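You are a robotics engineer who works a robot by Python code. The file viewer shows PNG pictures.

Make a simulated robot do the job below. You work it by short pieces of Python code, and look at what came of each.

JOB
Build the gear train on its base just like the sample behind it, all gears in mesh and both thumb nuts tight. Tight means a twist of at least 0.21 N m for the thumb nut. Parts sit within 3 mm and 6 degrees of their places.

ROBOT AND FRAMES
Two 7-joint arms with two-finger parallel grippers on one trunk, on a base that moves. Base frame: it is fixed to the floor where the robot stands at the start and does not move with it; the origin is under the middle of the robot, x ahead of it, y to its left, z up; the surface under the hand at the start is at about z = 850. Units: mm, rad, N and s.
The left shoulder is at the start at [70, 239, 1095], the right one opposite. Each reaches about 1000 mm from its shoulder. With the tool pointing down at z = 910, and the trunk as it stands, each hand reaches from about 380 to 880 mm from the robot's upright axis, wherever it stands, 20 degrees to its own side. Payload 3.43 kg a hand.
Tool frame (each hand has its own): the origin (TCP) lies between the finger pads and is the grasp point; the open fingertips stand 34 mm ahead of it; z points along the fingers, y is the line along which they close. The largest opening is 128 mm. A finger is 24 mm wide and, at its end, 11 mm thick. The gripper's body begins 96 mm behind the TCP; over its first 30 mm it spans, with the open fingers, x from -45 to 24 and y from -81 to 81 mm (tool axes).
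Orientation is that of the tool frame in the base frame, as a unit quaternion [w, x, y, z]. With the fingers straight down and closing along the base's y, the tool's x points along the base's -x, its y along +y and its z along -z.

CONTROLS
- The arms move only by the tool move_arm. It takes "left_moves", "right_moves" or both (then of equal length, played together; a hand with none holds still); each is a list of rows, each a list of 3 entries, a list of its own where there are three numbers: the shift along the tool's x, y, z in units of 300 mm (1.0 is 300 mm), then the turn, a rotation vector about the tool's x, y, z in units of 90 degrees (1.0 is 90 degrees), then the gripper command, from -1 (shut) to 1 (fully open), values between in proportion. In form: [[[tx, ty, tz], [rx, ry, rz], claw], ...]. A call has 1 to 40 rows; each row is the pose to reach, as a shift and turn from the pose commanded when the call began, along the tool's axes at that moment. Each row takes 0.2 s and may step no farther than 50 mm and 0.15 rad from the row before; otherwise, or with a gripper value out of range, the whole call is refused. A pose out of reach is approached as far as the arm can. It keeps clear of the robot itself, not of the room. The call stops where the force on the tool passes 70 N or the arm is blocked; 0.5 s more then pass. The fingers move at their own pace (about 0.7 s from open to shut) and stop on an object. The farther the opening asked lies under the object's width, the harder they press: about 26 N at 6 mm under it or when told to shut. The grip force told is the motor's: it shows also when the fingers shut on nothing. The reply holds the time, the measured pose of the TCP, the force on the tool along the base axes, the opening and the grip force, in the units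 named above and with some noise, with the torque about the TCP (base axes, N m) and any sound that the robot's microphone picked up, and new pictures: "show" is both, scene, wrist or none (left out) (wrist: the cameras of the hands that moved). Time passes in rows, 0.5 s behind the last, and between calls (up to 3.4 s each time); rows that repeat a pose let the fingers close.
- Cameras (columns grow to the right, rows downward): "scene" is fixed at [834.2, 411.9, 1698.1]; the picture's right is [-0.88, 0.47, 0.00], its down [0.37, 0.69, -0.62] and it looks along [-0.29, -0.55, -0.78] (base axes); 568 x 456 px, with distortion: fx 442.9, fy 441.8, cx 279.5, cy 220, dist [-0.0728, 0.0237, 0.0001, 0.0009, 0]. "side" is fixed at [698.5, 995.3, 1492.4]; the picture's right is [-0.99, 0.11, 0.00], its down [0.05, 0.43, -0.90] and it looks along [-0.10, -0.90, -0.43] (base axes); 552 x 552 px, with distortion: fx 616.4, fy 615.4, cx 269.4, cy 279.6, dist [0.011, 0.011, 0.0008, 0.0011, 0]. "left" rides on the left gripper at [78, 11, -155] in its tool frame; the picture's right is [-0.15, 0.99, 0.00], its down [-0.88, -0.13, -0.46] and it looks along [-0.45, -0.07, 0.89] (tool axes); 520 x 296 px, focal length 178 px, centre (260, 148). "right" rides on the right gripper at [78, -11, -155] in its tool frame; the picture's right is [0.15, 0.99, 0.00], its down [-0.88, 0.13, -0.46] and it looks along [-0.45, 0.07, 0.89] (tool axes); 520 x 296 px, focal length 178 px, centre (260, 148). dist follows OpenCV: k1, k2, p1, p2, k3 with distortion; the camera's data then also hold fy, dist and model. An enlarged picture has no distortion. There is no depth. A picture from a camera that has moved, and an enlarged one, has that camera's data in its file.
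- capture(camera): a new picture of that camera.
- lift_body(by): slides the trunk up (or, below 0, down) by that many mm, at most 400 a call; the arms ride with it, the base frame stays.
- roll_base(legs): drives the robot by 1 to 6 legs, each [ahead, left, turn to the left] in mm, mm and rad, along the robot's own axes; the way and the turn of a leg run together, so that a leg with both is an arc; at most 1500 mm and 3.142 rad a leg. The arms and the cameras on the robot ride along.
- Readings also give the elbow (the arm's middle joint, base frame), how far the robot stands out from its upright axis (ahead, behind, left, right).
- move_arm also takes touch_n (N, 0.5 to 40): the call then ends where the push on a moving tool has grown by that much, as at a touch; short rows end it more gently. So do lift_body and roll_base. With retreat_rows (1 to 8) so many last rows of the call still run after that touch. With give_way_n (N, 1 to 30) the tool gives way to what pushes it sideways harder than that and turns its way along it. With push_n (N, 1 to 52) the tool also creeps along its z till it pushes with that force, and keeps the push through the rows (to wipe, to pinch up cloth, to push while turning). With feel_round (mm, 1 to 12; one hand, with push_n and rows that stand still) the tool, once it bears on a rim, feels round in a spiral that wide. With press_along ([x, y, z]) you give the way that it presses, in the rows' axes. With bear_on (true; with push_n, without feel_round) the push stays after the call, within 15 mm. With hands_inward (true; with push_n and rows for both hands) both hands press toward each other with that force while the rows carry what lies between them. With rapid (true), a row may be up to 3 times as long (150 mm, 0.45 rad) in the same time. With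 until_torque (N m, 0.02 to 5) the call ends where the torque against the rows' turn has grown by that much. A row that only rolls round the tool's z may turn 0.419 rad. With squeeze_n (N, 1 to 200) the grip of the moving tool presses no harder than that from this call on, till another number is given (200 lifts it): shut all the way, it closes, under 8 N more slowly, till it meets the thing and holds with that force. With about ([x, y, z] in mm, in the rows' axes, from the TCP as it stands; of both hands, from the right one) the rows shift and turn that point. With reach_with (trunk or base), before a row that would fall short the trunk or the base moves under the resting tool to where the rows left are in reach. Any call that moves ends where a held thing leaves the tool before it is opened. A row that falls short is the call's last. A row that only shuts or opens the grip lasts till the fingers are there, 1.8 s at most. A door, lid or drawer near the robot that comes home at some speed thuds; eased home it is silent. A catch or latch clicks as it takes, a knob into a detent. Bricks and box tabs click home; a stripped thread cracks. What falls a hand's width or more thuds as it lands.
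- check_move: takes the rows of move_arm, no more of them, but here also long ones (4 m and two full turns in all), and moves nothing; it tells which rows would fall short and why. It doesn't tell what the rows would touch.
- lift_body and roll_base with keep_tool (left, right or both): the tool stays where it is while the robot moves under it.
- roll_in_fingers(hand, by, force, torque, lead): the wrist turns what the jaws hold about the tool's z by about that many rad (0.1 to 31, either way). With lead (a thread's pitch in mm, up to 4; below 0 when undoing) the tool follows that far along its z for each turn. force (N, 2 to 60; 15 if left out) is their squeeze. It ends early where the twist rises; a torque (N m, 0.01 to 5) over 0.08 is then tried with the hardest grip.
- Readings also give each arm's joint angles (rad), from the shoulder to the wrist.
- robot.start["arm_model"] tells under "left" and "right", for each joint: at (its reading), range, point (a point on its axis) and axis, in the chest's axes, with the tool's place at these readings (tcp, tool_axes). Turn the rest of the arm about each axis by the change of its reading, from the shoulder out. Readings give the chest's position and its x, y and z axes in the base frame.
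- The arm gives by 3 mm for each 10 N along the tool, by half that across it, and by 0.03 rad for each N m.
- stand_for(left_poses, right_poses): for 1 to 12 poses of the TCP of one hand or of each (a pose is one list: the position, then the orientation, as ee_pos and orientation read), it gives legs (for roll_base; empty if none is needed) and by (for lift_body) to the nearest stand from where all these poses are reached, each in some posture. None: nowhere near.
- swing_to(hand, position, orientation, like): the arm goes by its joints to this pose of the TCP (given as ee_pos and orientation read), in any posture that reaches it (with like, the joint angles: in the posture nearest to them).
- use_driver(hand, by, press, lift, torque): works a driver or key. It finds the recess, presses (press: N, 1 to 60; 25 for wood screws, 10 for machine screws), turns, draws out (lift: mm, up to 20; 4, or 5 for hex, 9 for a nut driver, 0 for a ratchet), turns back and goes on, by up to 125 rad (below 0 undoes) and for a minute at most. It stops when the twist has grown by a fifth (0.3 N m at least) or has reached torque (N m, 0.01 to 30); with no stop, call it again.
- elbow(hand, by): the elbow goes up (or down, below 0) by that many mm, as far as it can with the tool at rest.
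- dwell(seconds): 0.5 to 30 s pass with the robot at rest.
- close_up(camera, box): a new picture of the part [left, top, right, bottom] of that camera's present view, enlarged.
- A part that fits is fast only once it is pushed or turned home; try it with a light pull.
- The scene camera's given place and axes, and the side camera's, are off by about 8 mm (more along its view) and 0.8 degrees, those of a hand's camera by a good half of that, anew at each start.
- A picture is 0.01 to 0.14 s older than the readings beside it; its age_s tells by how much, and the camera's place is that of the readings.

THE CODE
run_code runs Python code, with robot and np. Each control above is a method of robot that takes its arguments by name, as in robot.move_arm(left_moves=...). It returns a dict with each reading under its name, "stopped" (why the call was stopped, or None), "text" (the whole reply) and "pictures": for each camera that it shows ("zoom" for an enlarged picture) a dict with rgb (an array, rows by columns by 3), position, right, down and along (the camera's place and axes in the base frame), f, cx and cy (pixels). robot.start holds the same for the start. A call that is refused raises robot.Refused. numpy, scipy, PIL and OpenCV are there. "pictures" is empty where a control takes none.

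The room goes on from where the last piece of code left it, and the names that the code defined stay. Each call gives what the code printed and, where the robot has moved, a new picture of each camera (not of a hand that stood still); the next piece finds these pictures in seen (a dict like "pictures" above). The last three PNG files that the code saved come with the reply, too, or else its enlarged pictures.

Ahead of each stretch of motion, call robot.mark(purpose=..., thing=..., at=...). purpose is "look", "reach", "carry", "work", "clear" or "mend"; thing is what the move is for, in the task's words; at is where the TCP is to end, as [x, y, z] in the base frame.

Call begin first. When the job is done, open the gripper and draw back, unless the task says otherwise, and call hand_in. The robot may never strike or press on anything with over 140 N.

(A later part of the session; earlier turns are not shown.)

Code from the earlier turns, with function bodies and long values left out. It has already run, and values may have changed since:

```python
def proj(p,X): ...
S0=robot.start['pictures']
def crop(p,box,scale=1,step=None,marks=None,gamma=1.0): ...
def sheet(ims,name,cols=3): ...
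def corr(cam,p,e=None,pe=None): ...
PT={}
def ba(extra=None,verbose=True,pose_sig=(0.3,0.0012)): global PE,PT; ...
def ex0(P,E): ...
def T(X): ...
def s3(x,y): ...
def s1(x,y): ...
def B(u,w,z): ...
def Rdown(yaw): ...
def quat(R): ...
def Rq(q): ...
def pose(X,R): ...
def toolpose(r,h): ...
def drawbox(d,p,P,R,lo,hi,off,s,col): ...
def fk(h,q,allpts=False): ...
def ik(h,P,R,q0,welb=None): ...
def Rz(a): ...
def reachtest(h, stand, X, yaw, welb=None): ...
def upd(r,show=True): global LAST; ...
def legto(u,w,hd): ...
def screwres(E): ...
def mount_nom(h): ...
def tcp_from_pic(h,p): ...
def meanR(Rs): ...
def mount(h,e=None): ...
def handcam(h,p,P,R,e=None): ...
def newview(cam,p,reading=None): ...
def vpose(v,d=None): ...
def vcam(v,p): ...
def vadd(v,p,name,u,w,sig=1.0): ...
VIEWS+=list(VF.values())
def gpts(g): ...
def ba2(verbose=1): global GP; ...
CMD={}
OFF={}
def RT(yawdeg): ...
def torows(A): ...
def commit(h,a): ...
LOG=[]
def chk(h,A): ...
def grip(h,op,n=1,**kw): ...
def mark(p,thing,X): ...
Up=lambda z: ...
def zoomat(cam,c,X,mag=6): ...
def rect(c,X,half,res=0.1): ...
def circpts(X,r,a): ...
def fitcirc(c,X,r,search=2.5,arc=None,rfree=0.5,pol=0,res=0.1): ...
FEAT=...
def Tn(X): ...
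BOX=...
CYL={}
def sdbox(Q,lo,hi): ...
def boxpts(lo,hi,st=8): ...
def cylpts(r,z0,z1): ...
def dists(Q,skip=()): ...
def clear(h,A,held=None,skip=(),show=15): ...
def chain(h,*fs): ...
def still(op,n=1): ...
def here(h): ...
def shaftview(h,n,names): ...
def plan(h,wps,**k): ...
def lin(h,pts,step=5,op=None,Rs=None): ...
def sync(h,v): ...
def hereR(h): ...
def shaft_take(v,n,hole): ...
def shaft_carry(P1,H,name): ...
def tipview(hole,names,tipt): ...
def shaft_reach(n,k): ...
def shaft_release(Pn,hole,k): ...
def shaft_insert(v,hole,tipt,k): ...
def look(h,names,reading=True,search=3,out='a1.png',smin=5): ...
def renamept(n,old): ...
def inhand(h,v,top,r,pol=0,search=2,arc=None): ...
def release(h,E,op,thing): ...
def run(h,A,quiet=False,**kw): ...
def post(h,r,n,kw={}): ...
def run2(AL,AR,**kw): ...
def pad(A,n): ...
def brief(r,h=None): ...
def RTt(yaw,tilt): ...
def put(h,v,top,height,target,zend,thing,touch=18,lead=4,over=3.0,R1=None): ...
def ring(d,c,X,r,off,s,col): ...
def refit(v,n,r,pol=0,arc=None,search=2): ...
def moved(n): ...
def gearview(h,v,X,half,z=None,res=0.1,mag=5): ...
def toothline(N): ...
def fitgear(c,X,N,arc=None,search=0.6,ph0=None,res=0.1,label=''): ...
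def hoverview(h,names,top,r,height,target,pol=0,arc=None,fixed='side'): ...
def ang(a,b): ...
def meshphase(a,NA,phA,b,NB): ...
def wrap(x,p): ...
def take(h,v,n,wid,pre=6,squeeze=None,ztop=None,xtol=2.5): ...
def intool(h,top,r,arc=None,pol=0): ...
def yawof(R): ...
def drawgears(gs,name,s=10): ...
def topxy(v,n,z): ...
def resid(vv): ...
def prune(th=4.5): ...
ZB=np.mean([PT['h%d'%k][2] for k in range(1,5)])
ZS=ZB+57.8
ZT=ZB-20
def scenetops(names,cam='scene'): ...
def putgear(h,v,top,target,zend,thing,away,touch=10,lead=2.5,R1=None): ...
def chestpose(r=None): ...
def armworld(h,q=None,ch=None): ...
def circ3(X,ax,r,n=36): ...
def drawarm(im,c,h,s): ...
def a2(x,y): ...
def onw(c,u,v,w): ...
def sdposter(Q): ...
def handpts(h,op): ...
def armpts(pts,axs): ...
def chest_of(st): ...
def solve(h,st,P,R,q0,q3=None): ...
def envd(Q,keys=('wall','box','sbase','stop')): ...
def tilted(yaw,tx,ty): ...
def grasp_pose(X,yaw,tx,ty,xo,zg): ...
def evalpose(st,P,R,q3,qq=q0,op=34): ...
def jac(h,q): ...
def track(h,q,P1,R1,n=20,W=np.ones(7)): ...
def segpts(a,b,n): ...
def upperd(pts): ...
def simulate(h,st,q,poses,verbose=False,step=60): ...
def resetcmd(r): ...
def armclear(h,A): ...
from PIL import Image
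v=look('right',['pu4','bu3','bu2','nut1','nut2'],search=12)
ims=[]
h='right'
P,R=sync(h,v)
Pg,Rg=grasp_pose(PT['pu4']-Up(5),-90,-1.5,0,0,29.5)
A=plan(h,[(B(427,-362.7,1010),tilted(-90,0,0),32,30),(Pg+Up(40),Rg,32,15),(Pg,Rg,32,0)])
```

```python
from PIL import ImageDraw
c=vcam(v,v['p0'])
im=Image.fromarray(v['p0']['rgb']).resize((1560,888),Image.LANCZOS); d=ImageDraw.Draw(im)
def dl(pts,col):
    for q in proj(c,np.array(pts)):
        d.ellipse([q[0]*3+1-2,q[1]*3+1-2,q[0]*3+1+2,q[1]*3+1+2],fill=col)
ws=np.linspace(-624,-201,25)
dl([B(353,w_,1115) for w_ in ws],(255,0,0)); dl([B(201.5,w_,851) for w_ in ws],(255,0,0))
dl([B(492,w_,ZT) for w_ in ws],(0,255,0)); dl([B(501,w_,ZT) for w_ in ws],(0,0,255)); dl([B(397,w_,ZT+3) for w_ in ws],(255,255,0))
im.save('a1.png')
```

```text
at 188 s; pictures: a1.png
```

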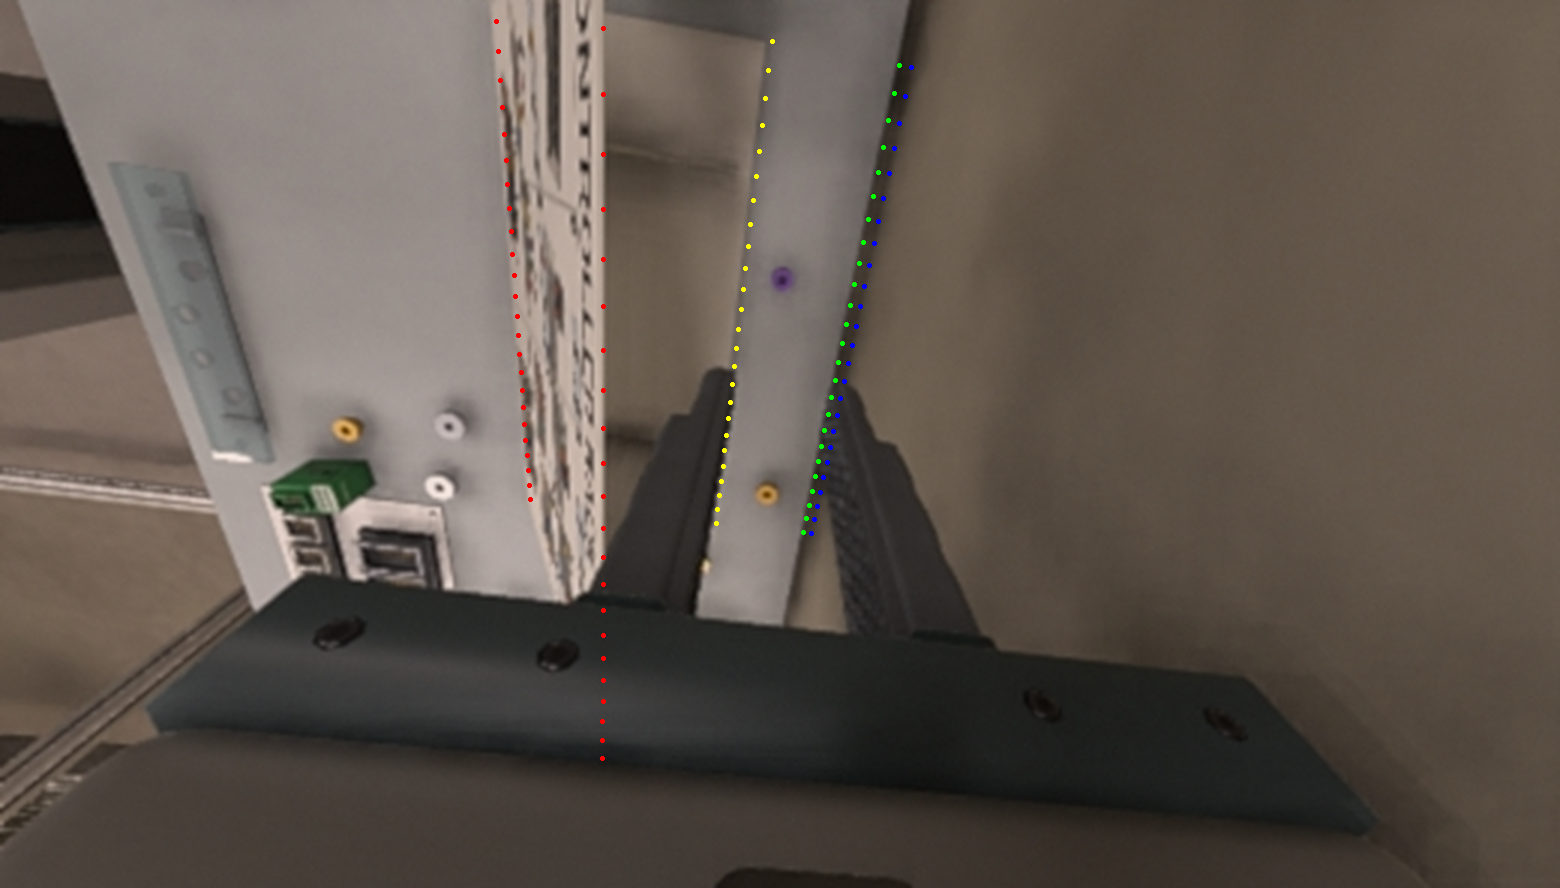

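```python
A=plan(h,[(B(427,-362.7,1010),tilted(-90,0,0),32,30),(Pg+Up(40),Rg,32,15),(Pg,Rg,32,0)],vmax=32,acc=12)
clear(h,A,skip=('pu4',),show=30)
mark('reach','purple spacer',Pg)
r=run(h,A)
v=look('right',['pu4','bu3'],search=5)
```

```text
clear 13 {'table': (1.5, 13), 'poster': (5.8, 13), 'wall': (9.7, 13)} | every row is in reach
t 190.6 right T [ 431.9 -359.1  885.7] yaw -90.0 tilt [1.36 0.23] F [-0.9, -0.6, 0.6] M [-0.01, -0.01, -0.04] w 32.9 g 0.2 
    q [1.121, 0.967, -1.78, 1.379, -1.77, 0.944, -0.365] elb [ 291.7 -601.7 1320.8]
   rows 13 meas-expected [ 3.7  2.2 -0.3] rot [ 0.35 -0.22 -0.04]
pu4 [-0.1 -0.6] r8.68 s5.8; bu3 [4.3 5.3] r4.59 s2.0
at 191 s; pictures: scene, right, side, a1.png
```

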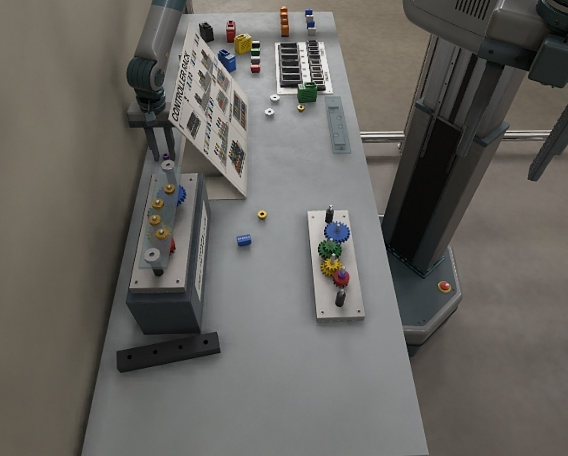

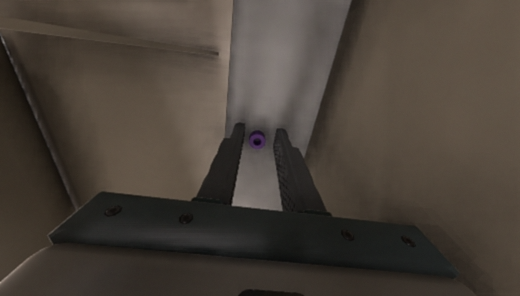

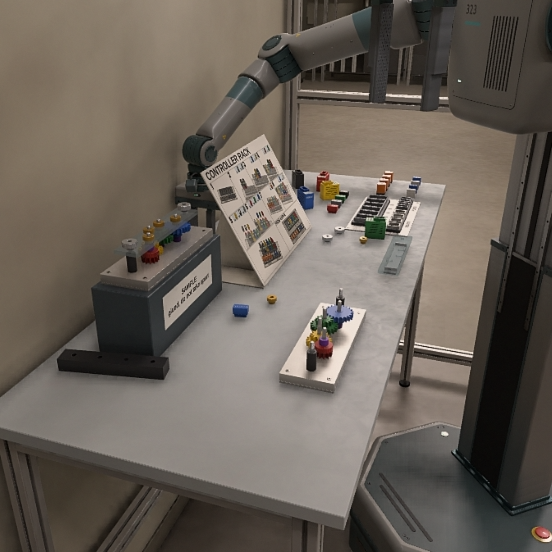

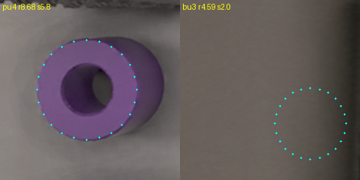

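```python
top=take(h,v,'pu4',17.8,xtol=1.5)
print(top)
```

```text
pose [ 431.4 -360.1  885.7] OFF [1.3 1.8 0.7] ROFF [ 0.38 -0.18 -0.02]
top in tool [-4.024 -1.909 25.645]
t 191.5 right T [ 430.2 -363.8  884.3] yaw -90.0 tilt [1.3  0.13] F [-0.3, -0.6, 1.0] M [0.02, -0.01, 0.01] w 16.6 g 26.2 
    q [1.119, 0.976, -1.78, 1.388, -1.773, 0.942, -0.365] elb [ 291.4 -608.3 1321.8]
   rows 2 meas-expected [ 0.7  0.  -1.3] rot [ 0.29 -0.12 -0.04]
[ 0.     0.    25.645]
at 192 s; pictures: scene, right, side
```

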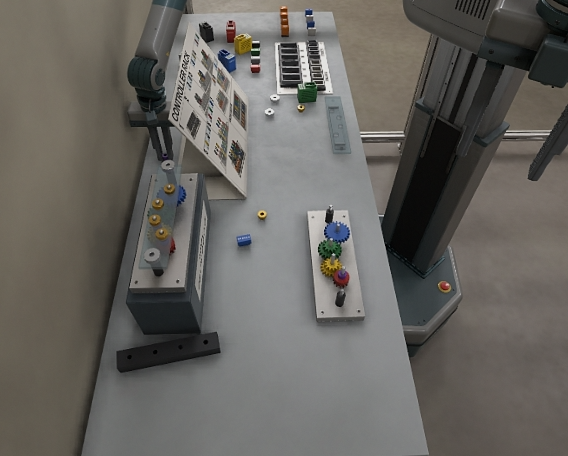

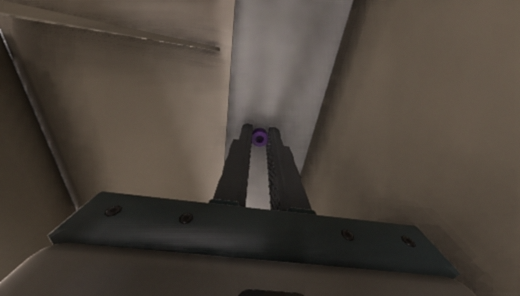

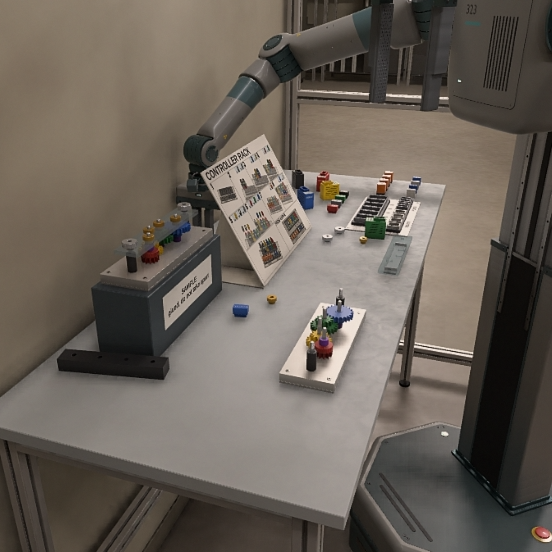

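```python
print(CYL); print({k:np.round(b).tolist() for k,b in BOX.items()})
scenetops(['S1','S2','S3','S4'])
zs=zoomat('side',corr('side',S0['side']),PT['S3']); zc=zoomat('scene',corr('scene',S0['scene']),PT['S3'])
sheet([Image.fromarray(zs['rgb']),Image.fromarray(zc['rgb'])],'a2.png',2)
```

```text
{'post1': 4, 'post2': 4, 'bu1': 11, 'bu2': 11, 'nut1': 14, 'nut2': 14, 'S1': 4, 'S2': 4, 'S3': 4, 'S4': 4, 'SL2': 9, 'SL1': 9, 'P1': 9, 'P2': 9, 'Y': 17.3, 'Yb': 24.7, 'Rd': 17.3, 'P4': 9, 'G': 17.3, 'Gb': 27.3, 'Bl': 29.8}
{'table': [[-130.0, -1220.0, 800.0], [492.0, 408.0, 850.0]], 'wall': [[500, -2000, 0], [700, 2000, 2500]], 'box': [[289.0, -163.0, 848.0], [413.0, 164.0, 989.0]], 'sbase': [[301, -144, 989], [402, 146, 1010]], 'stop': [[318, -132, 1010], [385, 134, 1070]], 'base': [[-50.0, -144.0, 850.0], [51.0, 145.0, 870.0]], 'term': [[190.0, -82.0, 848.0], [222.0, -44.0, 874.0]], 'rack': [[245.0, 170.0, 850.0], [460.0, 250.0, 876.0]]}
S1 [-1.4 -1.3] 2.86 10.1
S2 [ 0.6 -0.6] 2.82 10.8
S3 [-0.2 -0.4] 2.86 11.3
S4 [-0.2  0.3] 2.58 9.5
at 192 s; pictures: a2.png
```

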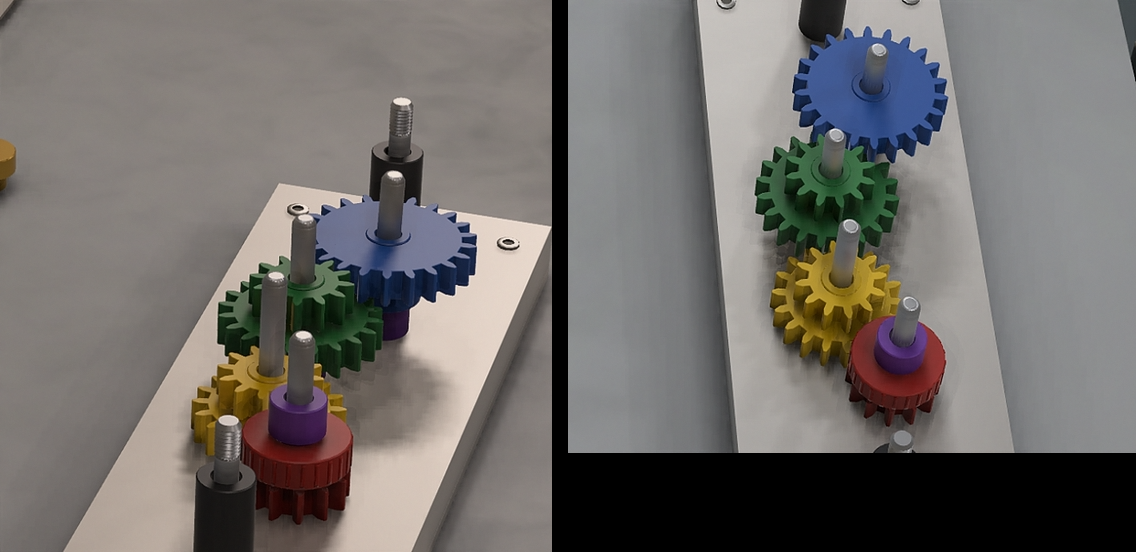

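```python
PT['S3']=(PT['S3']+PT['S3sc'])/2; print(T(PT['S3']))
held=(17.8,cylpts(9,top[2],top[2]+12))
for yaw in (-70,):
    Rp=RT(yaw); H=PT['S3']+Up(12+8)-Rp@top
    P0=here(h); R0=hereR(h)
    A=plan(h,[(P0+Up(40),R0,0,15),(B(427,-362.7,1010),tilted(-90,0,0),0,30),(B(426,-360,1190),RT(-90),0,40),(B(250,-280,1190),RT(-85),0,80),(H+Up(70),Rp,0,50),(H,Rp,0,0)],vmax=40,acc=12)
    clear(h,A,held=held,show=30); armclear(h,A)
print(np.round([T(CMD[h][0]+OFF[h]+CMD[h][1]@a[:3]) for a in A],1))
```

```text
[  8.7  26.6 927.6]
clear 28 {'table': (-2.0, 0.0), 'poster': (8.7, 3.7), 'S3': (9.4, 28), 'wall': (9.7, 2.0), 'S4': (24.7, 28), 'S2': (24.9, 28)} | every row is in reach
arm: forearm 26@0 upper 88@3 joint margin 0.33@14 [ 1.24  0.06 -1.8   1.59 -1.91  1.34  0.38] [ 202. -237. 1297.]
[[ 429.5 -364.1  894.1]
 [ 429.5 -364.1  914.1]
 [ 428.9 -363.8  946.1]
 [ 427.7 -363.1  985.7]
 [ 427.  -362.5 1025.4]
 [ 426.7 -361.9 1065.2]
 [ 426.5 -361.3 1105. ]
 [ 426.3 -360.7 1144.8]
 [ 415.6 -355.4 1181.3]
 [ 381.2 -339.6 1190. ]
 [ 345.  -323.2 1190. ]
 [ 308.9 -306.4 1189.7]
 [ 274.7 -286.5 1186.5]
 [ 243.5 -262.9 1179.4]
 [ 216.2 -236.1 1168.7]
 [ 192.6 -207.1 1155.1]
 [ 169.6 -177.8 1141.1]
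 [ 146.6 -148.6 1127.1]
 [ 123.5 -119.3 1113.1]
 [ 100.5  -90.1 1099.1]
 [  77.5  -60.8 1085.1]
 [  54.4  -31.6 1071.1]
 [  31.8   -2.8 1056.7]
 [  15.9   17.4 1035.2]
 [   9.7   25.3 1010.7]
 [   8.7   26.6  991.3]
 [   8.7   26.6  978.8]
 [   8.7   26.6  973.3]]
at 192 s; pictures: scene, side
```

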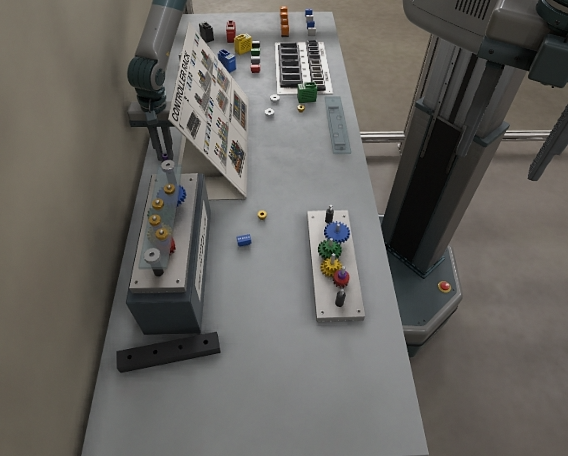

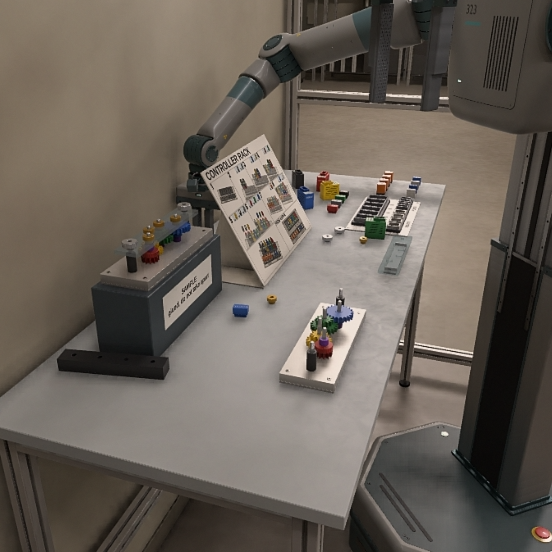

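```python
A=plan(h,[(P0+Up(40),R0,0,15),(B(428,-362.7,1010),tilted(-90,0,0),0,30),(B(427,-360,1180),RT(-90),0,35),(B(250,-280,1185),RT(-85),0,80),(H+Up(70),Rp,0,50),(H,Rp,0,0)],vmax=36,acc=12)
clear(h,A,held=held,show=30)
mark('carry','purple spacer',H)
r=run(h,A)
FEAT['P4']=(8.9,0)
v,top2=hoverview(h,['scrA','scrB','scrC','scrD','post1','post2','S1','S2','S4'],top,8.9,12,'S3')
print(top,top2)
```

```text
clear 30 {'table': (-2.0, 0.0), 'poster': (8.9, 3.7), 'wall': (9.1, 4.8), 'S3': (9.4, 30), 'S4': (24.7, 30), 'S2': (24.9, 30)} | every row is in reach
t 198.6 right T [  7.3  26.2 972. ] yaw -69.8 tilt [0.28 0.38] F [0.3, 0.5, -0.5] M [-0.04, -0.01, 0.0] w 16.6 g 25.9 
    q [1.25, 0.068, -1.813, 1.614, -1.925, 1.332, 0.403] elb [ 202.3 -236.  1301.7]
   rows 30 meas-expected [-1.3  0.3 -1.3] rot [ 0.22 -0.42  0.16]
scrA [2.4 1.1] r2.10 s1.3; scrB [-0.3 -1.1] r2.02 s13.3; scrC [-0.4 -0.6] r2.10 s12.7; scrD [-0.5 -0.6] r2.10 s13.1; post1 [-3.3  3.2] r2.84 s3.2; post2 [-0.4 -0.6] r3.00 s11.9; S1 [-1.4 -2.4] r2.41 s10.1; S2 [ 3.2 -3.2] r2.77 s4.1; S4 [-0.6 -0.6] r2.57 s7.8
in hand [-0.58  0.08 25.64] r 8.88 s 5.5
bottom-target [-0.9 -1.6  7.5]
[ 0.     0.    25.645] [-0.585  0.084 25.643]
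at 199 s; pictures: scene, right, side, a1.png, a2.png
```

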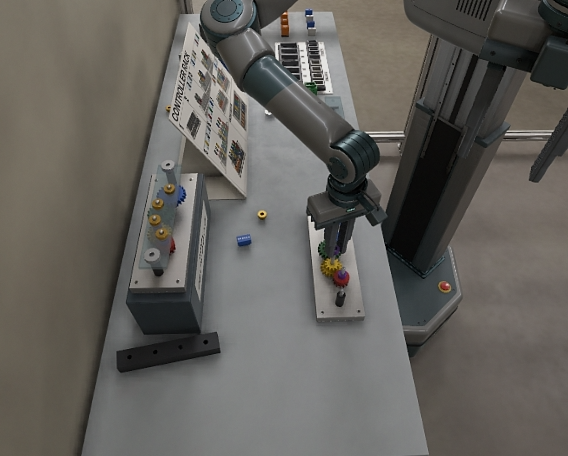

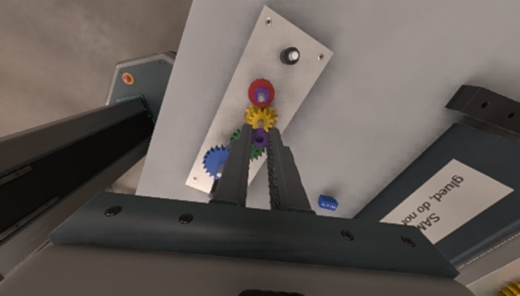

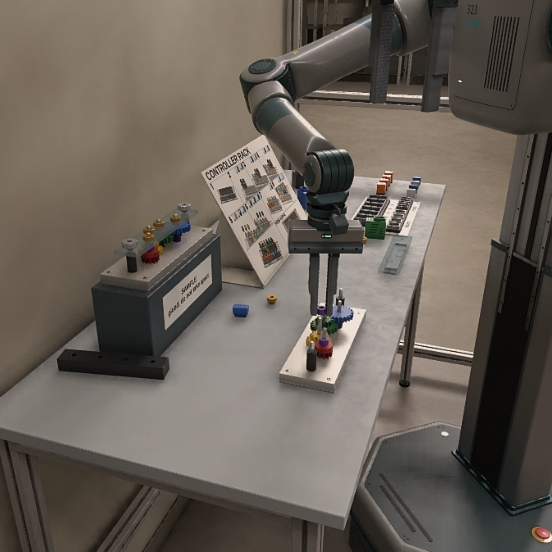

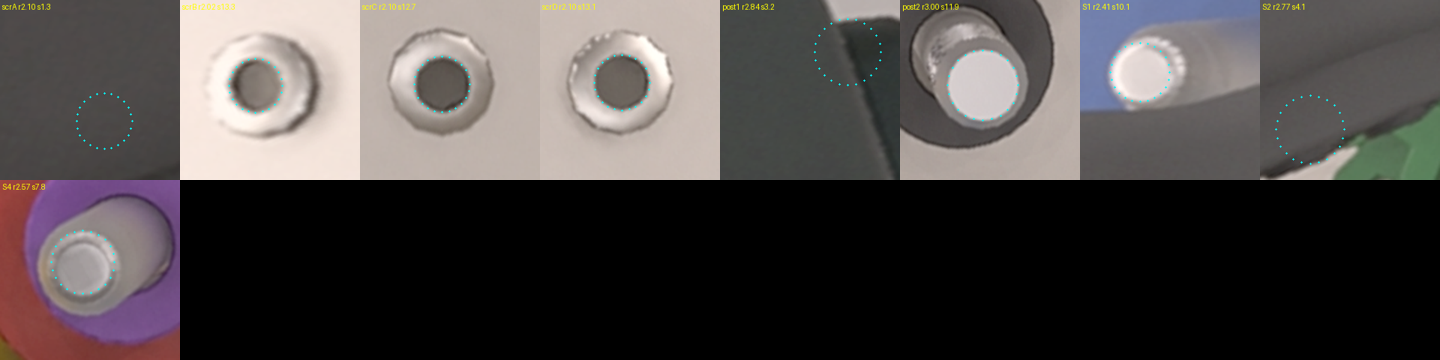

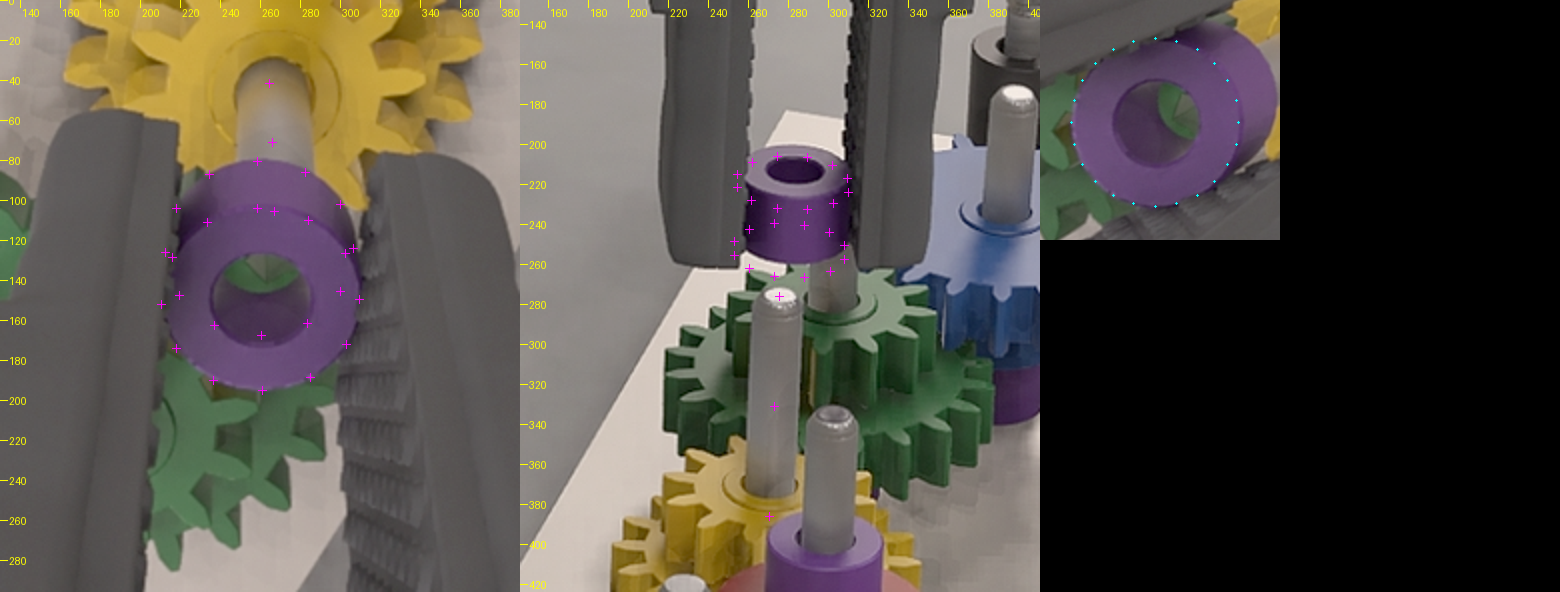

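```python
v['obs'].pop('S1',None); ba2(0)
t,im,z,c=inhand(h,v,np.array([0,0,24.0]),8.9,0); print(t)
PT['S3']=PT['S3'].copy()
E,gap=put(h,v,t,12,'S3',ZB+24,'purple spacer',over=2,lead=3,touch=14)
```

```text
in hand [ 0.13  0.   24.  ] r 8.8 s 5.5
[ 0.126  0.004 24.001]
pose [  7.4  25.3 972.7] OFF [-0.4  1.2  0.1] ROFF [ 0.21 -0.42  0.08]
t 200.6 right T [ 12.8  31.2 962.7] yaw -70.0 tilt [0.19 0.17] F [0.9, -0.5, 1.1] M [-0.02, -0.03, 0.0] w 16.6 g 25.7 
    q [1.236, 0.065, -1.819, 1.581, -1.93, 1.318, 0.38] elb [ 198.8 -239.7 1295.3]
  >> ["stopped in row 7 (right hand): the force on the tool changed by as much as was asked; the commanded pose now lies on the row's line, as far along as the tool got"]
   rows 11 meas-expected [0. 0. 0.] rot [ 0.07 -0.25 -0.01]
above its seat by 32.9
at 201 s; pictures: scene, right, side, 918_zoom.png
```

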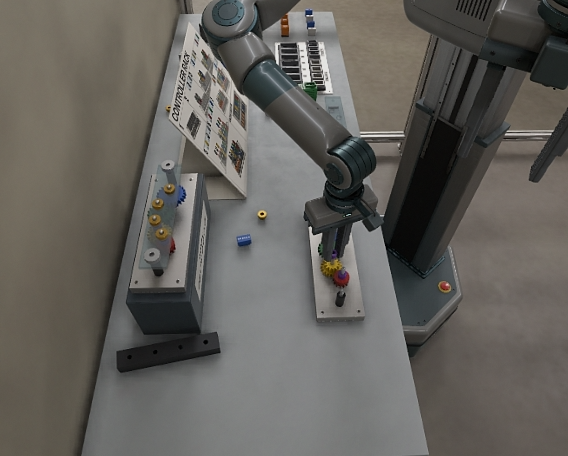

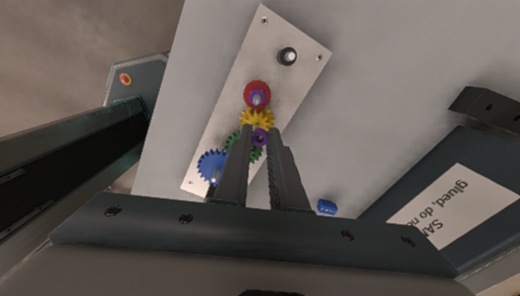

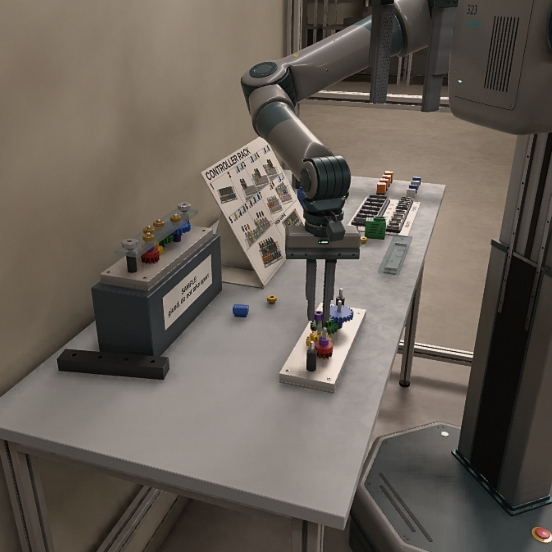

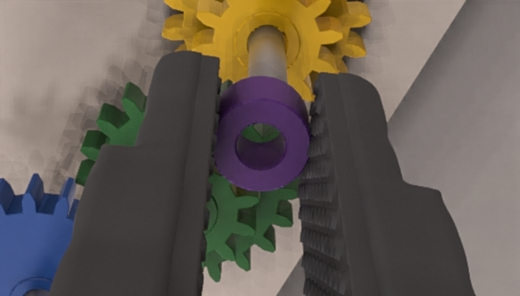

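```python
print(r0['text'] if False else LOG[-1][1]['text'])
print(T(PT['S3']), T(E))
moved('S1')
v,top2=hoverview(h,['scrB','scrC','scrD','post2','S4'],t,8.9,12,'S3')
```

```text
time: 200.6
left_ee_pos: [439.4, 204.7, 1384.3]
left_orientation: [0.001, -0.301, 0.954, -0.003]
left_contact_force: [-0.3, -0.1, 1.3]
left_moment: [0.0, 0.02, -0.03]
left_gripper_width: 71.8
left_finger_force: 0.1
left_joint angles: [1.927, 0.984, -1.506, 2.056, -1.227, 1.789, -1.663]
left_elbow: [198.4, 431.6, 1537.4]
right_ee_pos: [497.3, 4.3, 962.7]
right_orientation: [0.001, 0.741, 0.672, 0.002]
right_contact_force: [0.9, -0.5, 1.1]
right_moment: [-0.02, -0.03, 0.0]
right_gripper_width: 16.6
right_finger_force: 25.7
right_joint angles: [1.236, 0.065, -1.819, 1.581, -1.93, 1.318, 0.38]
right_elbow: [548.0, -320.3, 1295.3]
right joints allow a turn about the tool's z of: [3.316, -3.316]
trunk travel left (down, up): [-925.0, 15.0]
robot x, y, heading: [37.2, -205.1, 0.251]
stands out: [571.0, 299.0, 654.0, 308.0]
chest position: [39.5, -203.9, 1443.9]
chest axes: [[0.9692, 0.2464, -0.0046], [-0.2464, 0.9692, -0.0017], [0.004, 0.0028, 1.0]]
stopped in row 7 (right hand): the force on the tool changed by as much as was asked; the commanded pose now lies on the row's line, as far along as the tool got
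[  8.7  26.6 927.6] [  8.6  26.3 929.8]
scrB [-0.2  0.2] r1.98 s13.9; scrC [0.  0.6] r2.06 s13.2; scrD [0.  0.7] r2.10 s12.5; post2 [0.1 0.7] r3.00 s12.3; S4 [-0.2  1. ] r2.53 s7.3
in hand [-0.01  0.04 24.  ] r 8.84 s 6.0
bottom-target [ 3.1  2.  -1.7]
at 201 s; pictures: a1.png, a2.png
```

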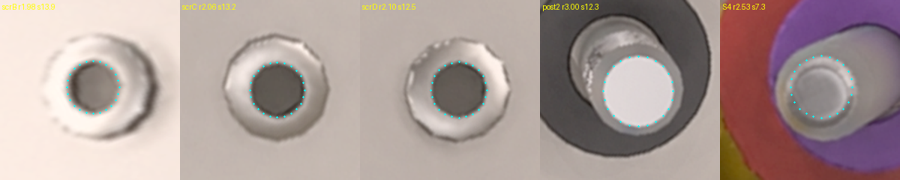

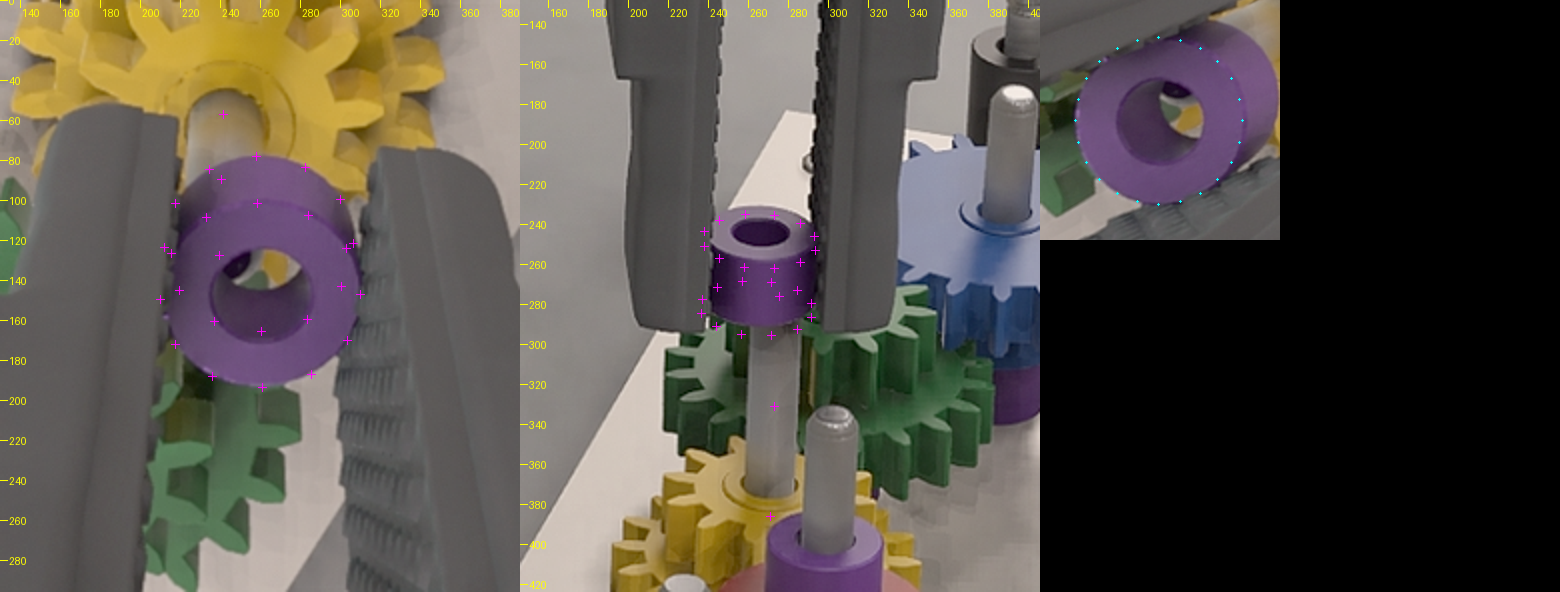

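```python
P,R=sync(h,v); X=PT['S3']-R@top2+Up(12)
mark('mend','purple spacer',X+Up(1.5))
r=run(h,lin(h,[P+Up(2.5),X+Up(1.5)],step=[3,4]))
v,top2=hoverview(h,['scrB','scrC','scrD','post2','S4'],t,8.9,12,'S3')
```

```text
pose [ 11.6  28.5 961.9] OFF [-2.7 -0.7 -0.6] ROFF [ 0.17 -0.34  0.02]
t 201.5 right T [  7.   25.8 966.1] yaw -69.9 tilt [0.28 0.38] F [0.1, -0.3, 0.2] M [-0.02, -0.01, -0.02] w 16.6 g 25.6 
    q [1.237, 0.066, -1.819, 1.602, -1.934, 1.325, 0.398] elb [ 198.  -240.9 1294.9]
   rows 2 meas-expected [-1.7  0.   1. ] rot [ 0.22 -0.42  0.07]
scrB [-0.6 -0.9] r2.02 s13.4; scrC [-0.4 -0.4] r2.10 s12.6; scrD [-0.5 -0.3] r2.10 s13.0; post2 [-0.4 -0.4] r3.00 s12.5; S4 [ 0.1 -0.6] r2.45 s7.6
in hand [ 0.02  0.05 24.  ] r 8.84 s 5.5
bottom-target [-1.2 -1.4  2.2]
at 202 s; pictures: scene, right, side, a1.png, a2.png
```

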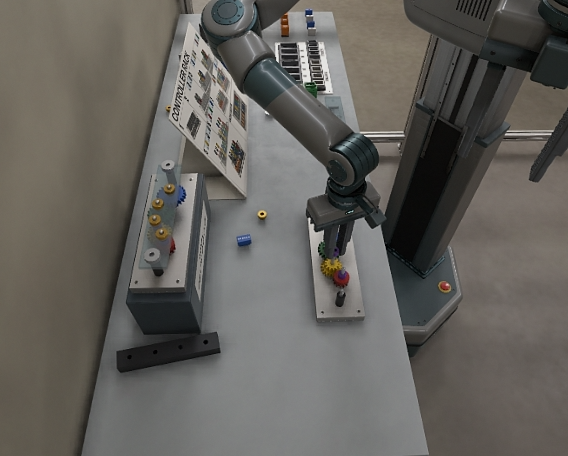

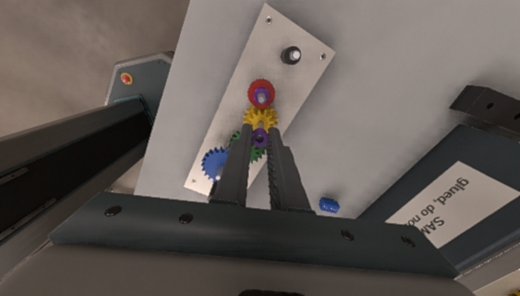

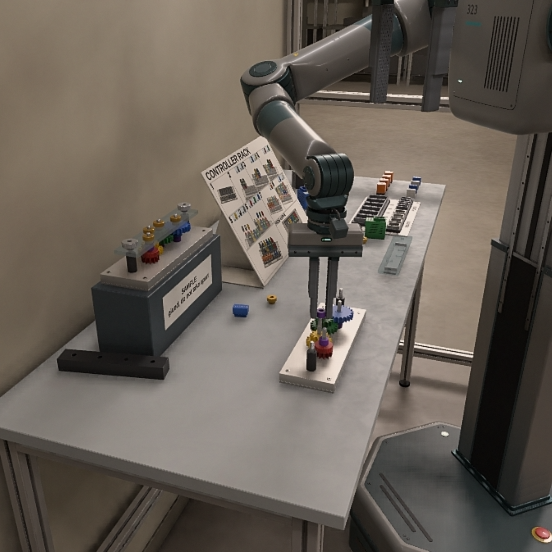

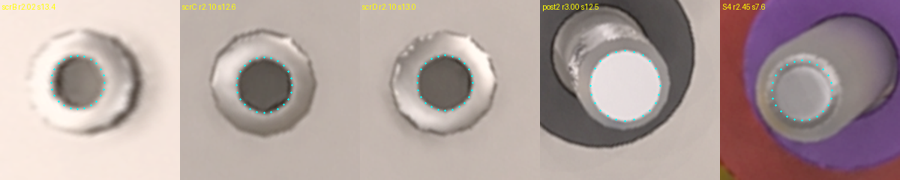

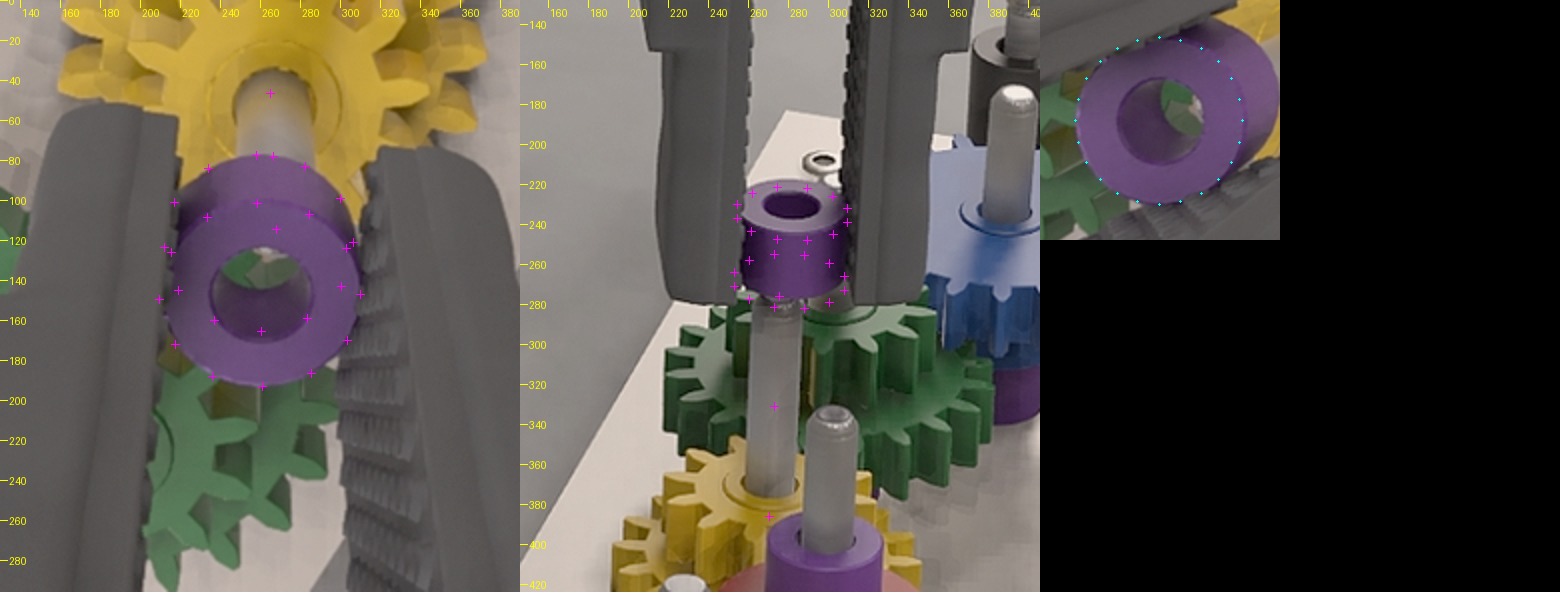

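```python
P,R=sync(h,v); E=PT['S3']-R@top2+Up(12); E[2]+=ZB+24-ZS
mark('carry','purple spacer',E)
r=run(h,still(0,2),push_n=8,feel_round=3)
print(r['text'].split('\n')[-1]); print('above seat',r['right_ee_pos'][2]-E[2])
```

```text
pose [  7.3  25.  965.8] OFF [-4.4 -1.5  0. ] ROFF [ 0.17 -0.49  0.05]
t 218.8 right T [  9.1  27.  961.7] yaw -70.2 tilt [0.3  0.13] F [-0.3, -0.4, 10.0] M [0.03, -0.03, 0.02] w 16.6 g 25.9 
    q [1.227, 0.065, -1.812, 1.583, -1.937, 1.328, 0.384] elb [ 199.3 -239.9 1289.5]
  >> ['the right tool went since the first touch: [2.3, -0.1, -0.1]']
   rows 2 meas-expected [0. 0. 0.] rot [-0.02 -0.32 -0.17]
chest axes: [[0.9691, 0.2465, -0.0034], [-0.2465, 0.9691, -0.0016], [0.0029, 0.0024, 1.0]]
above seat 31.87399844848585
at 219 s; pictures: scene, right, side
```

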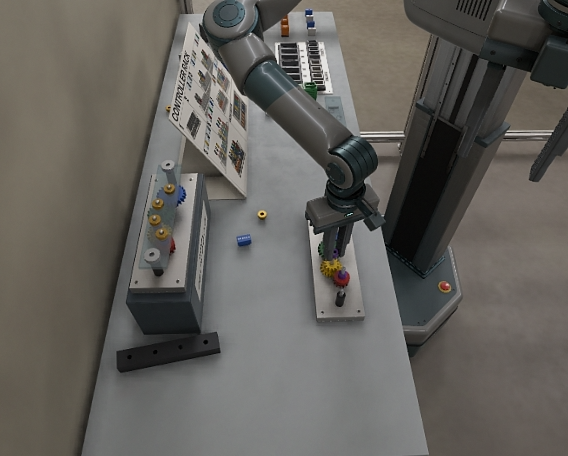

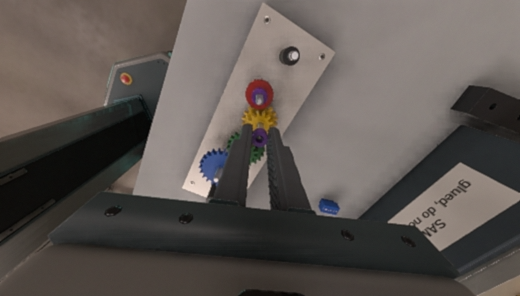

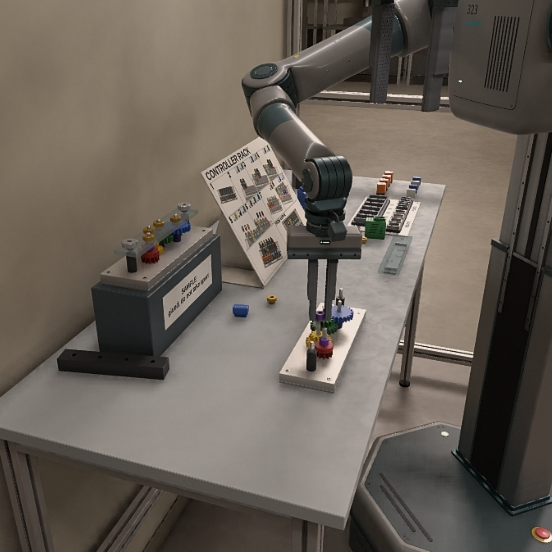

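```python
print(r['text'])
v,top2=hoverview(h,['scrB','scrC','scrD','post2','S4'],t,8.9,12,'S3')
zc=zoomat('scene',corr('scene',S0['scene']),PT['S3']); cz=corr('scene',zc); u,w_=proj(cz,PT['S3'])[0]
P,R=vpose(v); a=np.linspace(0,6.28,12,endpoint=False)
pts=np.vstack([PT['S3'],PT['S3']-Up(20),circpts(P+R@top2,8.9,a)])
crop(zc,[u-100,w_-100,u+100,w_+100],4,20,marks=proj(cz,pts),gamma=0.7).save('a3.png')
```

```text
time: 218.8
left_ee_pos: [436.7, 205.3, 1384.4]
left_orientation: [0.001, -0.301, 0.954, -0.002]
left_contact_force: [-0.4, 0.3, -0.3]
left_mean force: [-0.01, -0.04, 0.02]
left_moment: [0.03, 0.0, -0.01]
left_gripper_width: 71.8
left_finger_force: 0.2
left_joint angles: [1.927, 0.986, -1.506, 2.056, -1.227, 1.787, -1.663]
left_elbow: [198.5, 428.9, 1536.6]
right_ee_pos: [492.1, 2.1, 961.7]
right_orientation: [0.002, 0.742, 0.671, 0.002]
right_contact_force: [-0.3, -0.4, 10.0]
right_mean force: [0.15, -0.07, 7.85]
right_moment: [0.03, -0.03, 0.02]
right_gripper_width: 16.6
right_finger_force: 25.9
right_joint angles: [1.227, 0.065, -1.812, 1.583, -1.937, 1.328, 0.384]
right_elbow: [548.4, -320.7, 1289.5]
right joints allow a turn about the tool's z of: [3.316, -3.491]
the right tool went since the first touch: [2.3, -0.1, -0.1]
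trunk travel left (down, up): [-925.0, 15.0]
robot x, y, heading: [37.2, -205.1, 0.251]
stands out: [568.0, 299.0, 654.0, 308.0]
chest position: [37.5, -204.9, 1444.0]
chest axes: [[0.9691, 0.2465, -0.0034], [-0.2465, 0.9691, -0.0016], [0.0029, 0.0024, 1.0]]
scrB [-0.2 -1.6] r1.98 s13.6; scrC [ 0.4 -0.8] r2.10 s12.6; scrD [ 0.1 -0.6] r2.10 s12.9; post2 [ 0.3 -0.8] r3.00 s12.2; S4 [-0.1 -1. ] r2.61 s7.2
in hand [ 0.02  0.05 24.  ] r 8.84 s 5.9
bottom-target [ 0.4  0.1 -1.7]
at 219 s; pictures: a1.png, a2.png, a3.png
```

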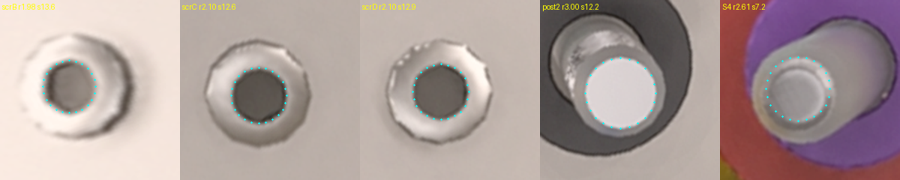

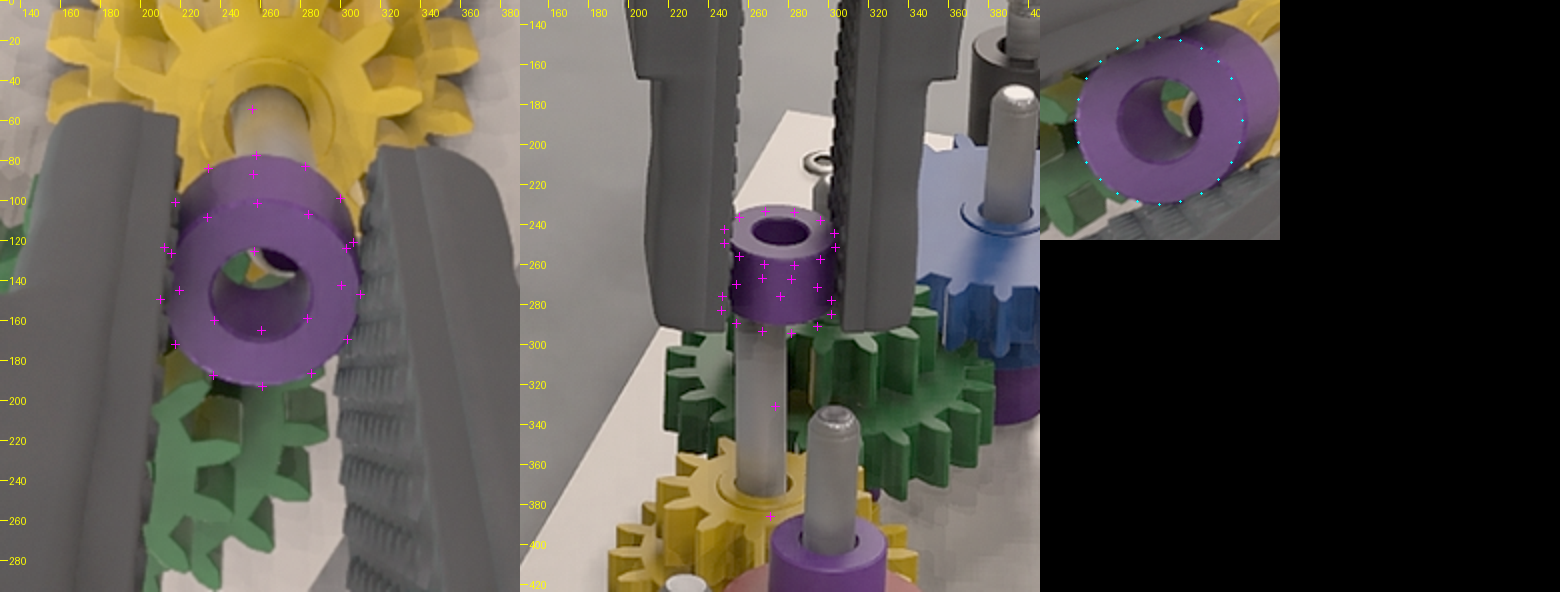

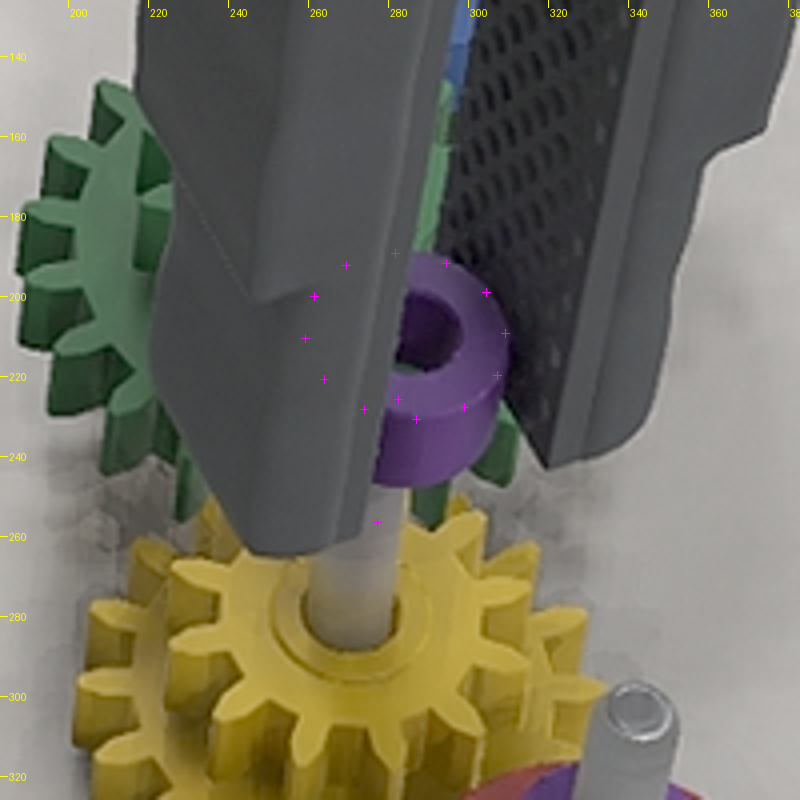

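```python
P,R=sync(h,v); dirn=B(np.cos(np.radians(15)),np.sin(np.radians(15)),0)-B(0,0,0)
mark('mend','purple spacer',P+dirn*3-Up(5))
A=chain(h,lambda:lin(h,[P+dirn*4],step=1.4),lambda:still(0,2))
r=run(h,A,push_n=7)
print('above seat',r['right_ee_pos'][2]-E[2])
v,top2=hoverview(h,['scrB','scrC','scrD','post2','S4'],t,8.9,12,'S3')
```

```text
pose [  8.9  26.6 961.9] OFF [-4.7 -1.7  0.3] ROFF [ 0.   -0.4  -0.08]
t 220.0 right T [ 12.   26.3 962.1] yaw -70.1 tilt [ 0.11 -0.04] F [-1.6, 0.9, 5.4] M [0.03, 0.06, 0.0] w 16.6 g 26.2 
    q [1.227, 0.068, -1.808, 1.581, -1.934, 1.326, 0.377] elb [ 200.1 -241.7 1292. ]
   rows 5 meas-expected [0. 0. 0.] rot [-0.08 -0.08 -0.09]
above seat 32.27399844848583
scrB [ 0.  -1.4] r2.02 s13.8; scrC [ 0.2 -0.3] r2.06 s12.5; scrD [-0.1 -0.3] r2.10 s12.0; post2 [ 0.1 -0.4] r3.00 s11.9; S4 [-0.1 -0.6] r2.65 s7.0
in hand [ 0.08  0.03 24.  ] r 8.8 s 5.9
bottom-target [ 3.   0.  -1.7]
at 220 s; pictures: scene, side, a1.png, a2.png
```

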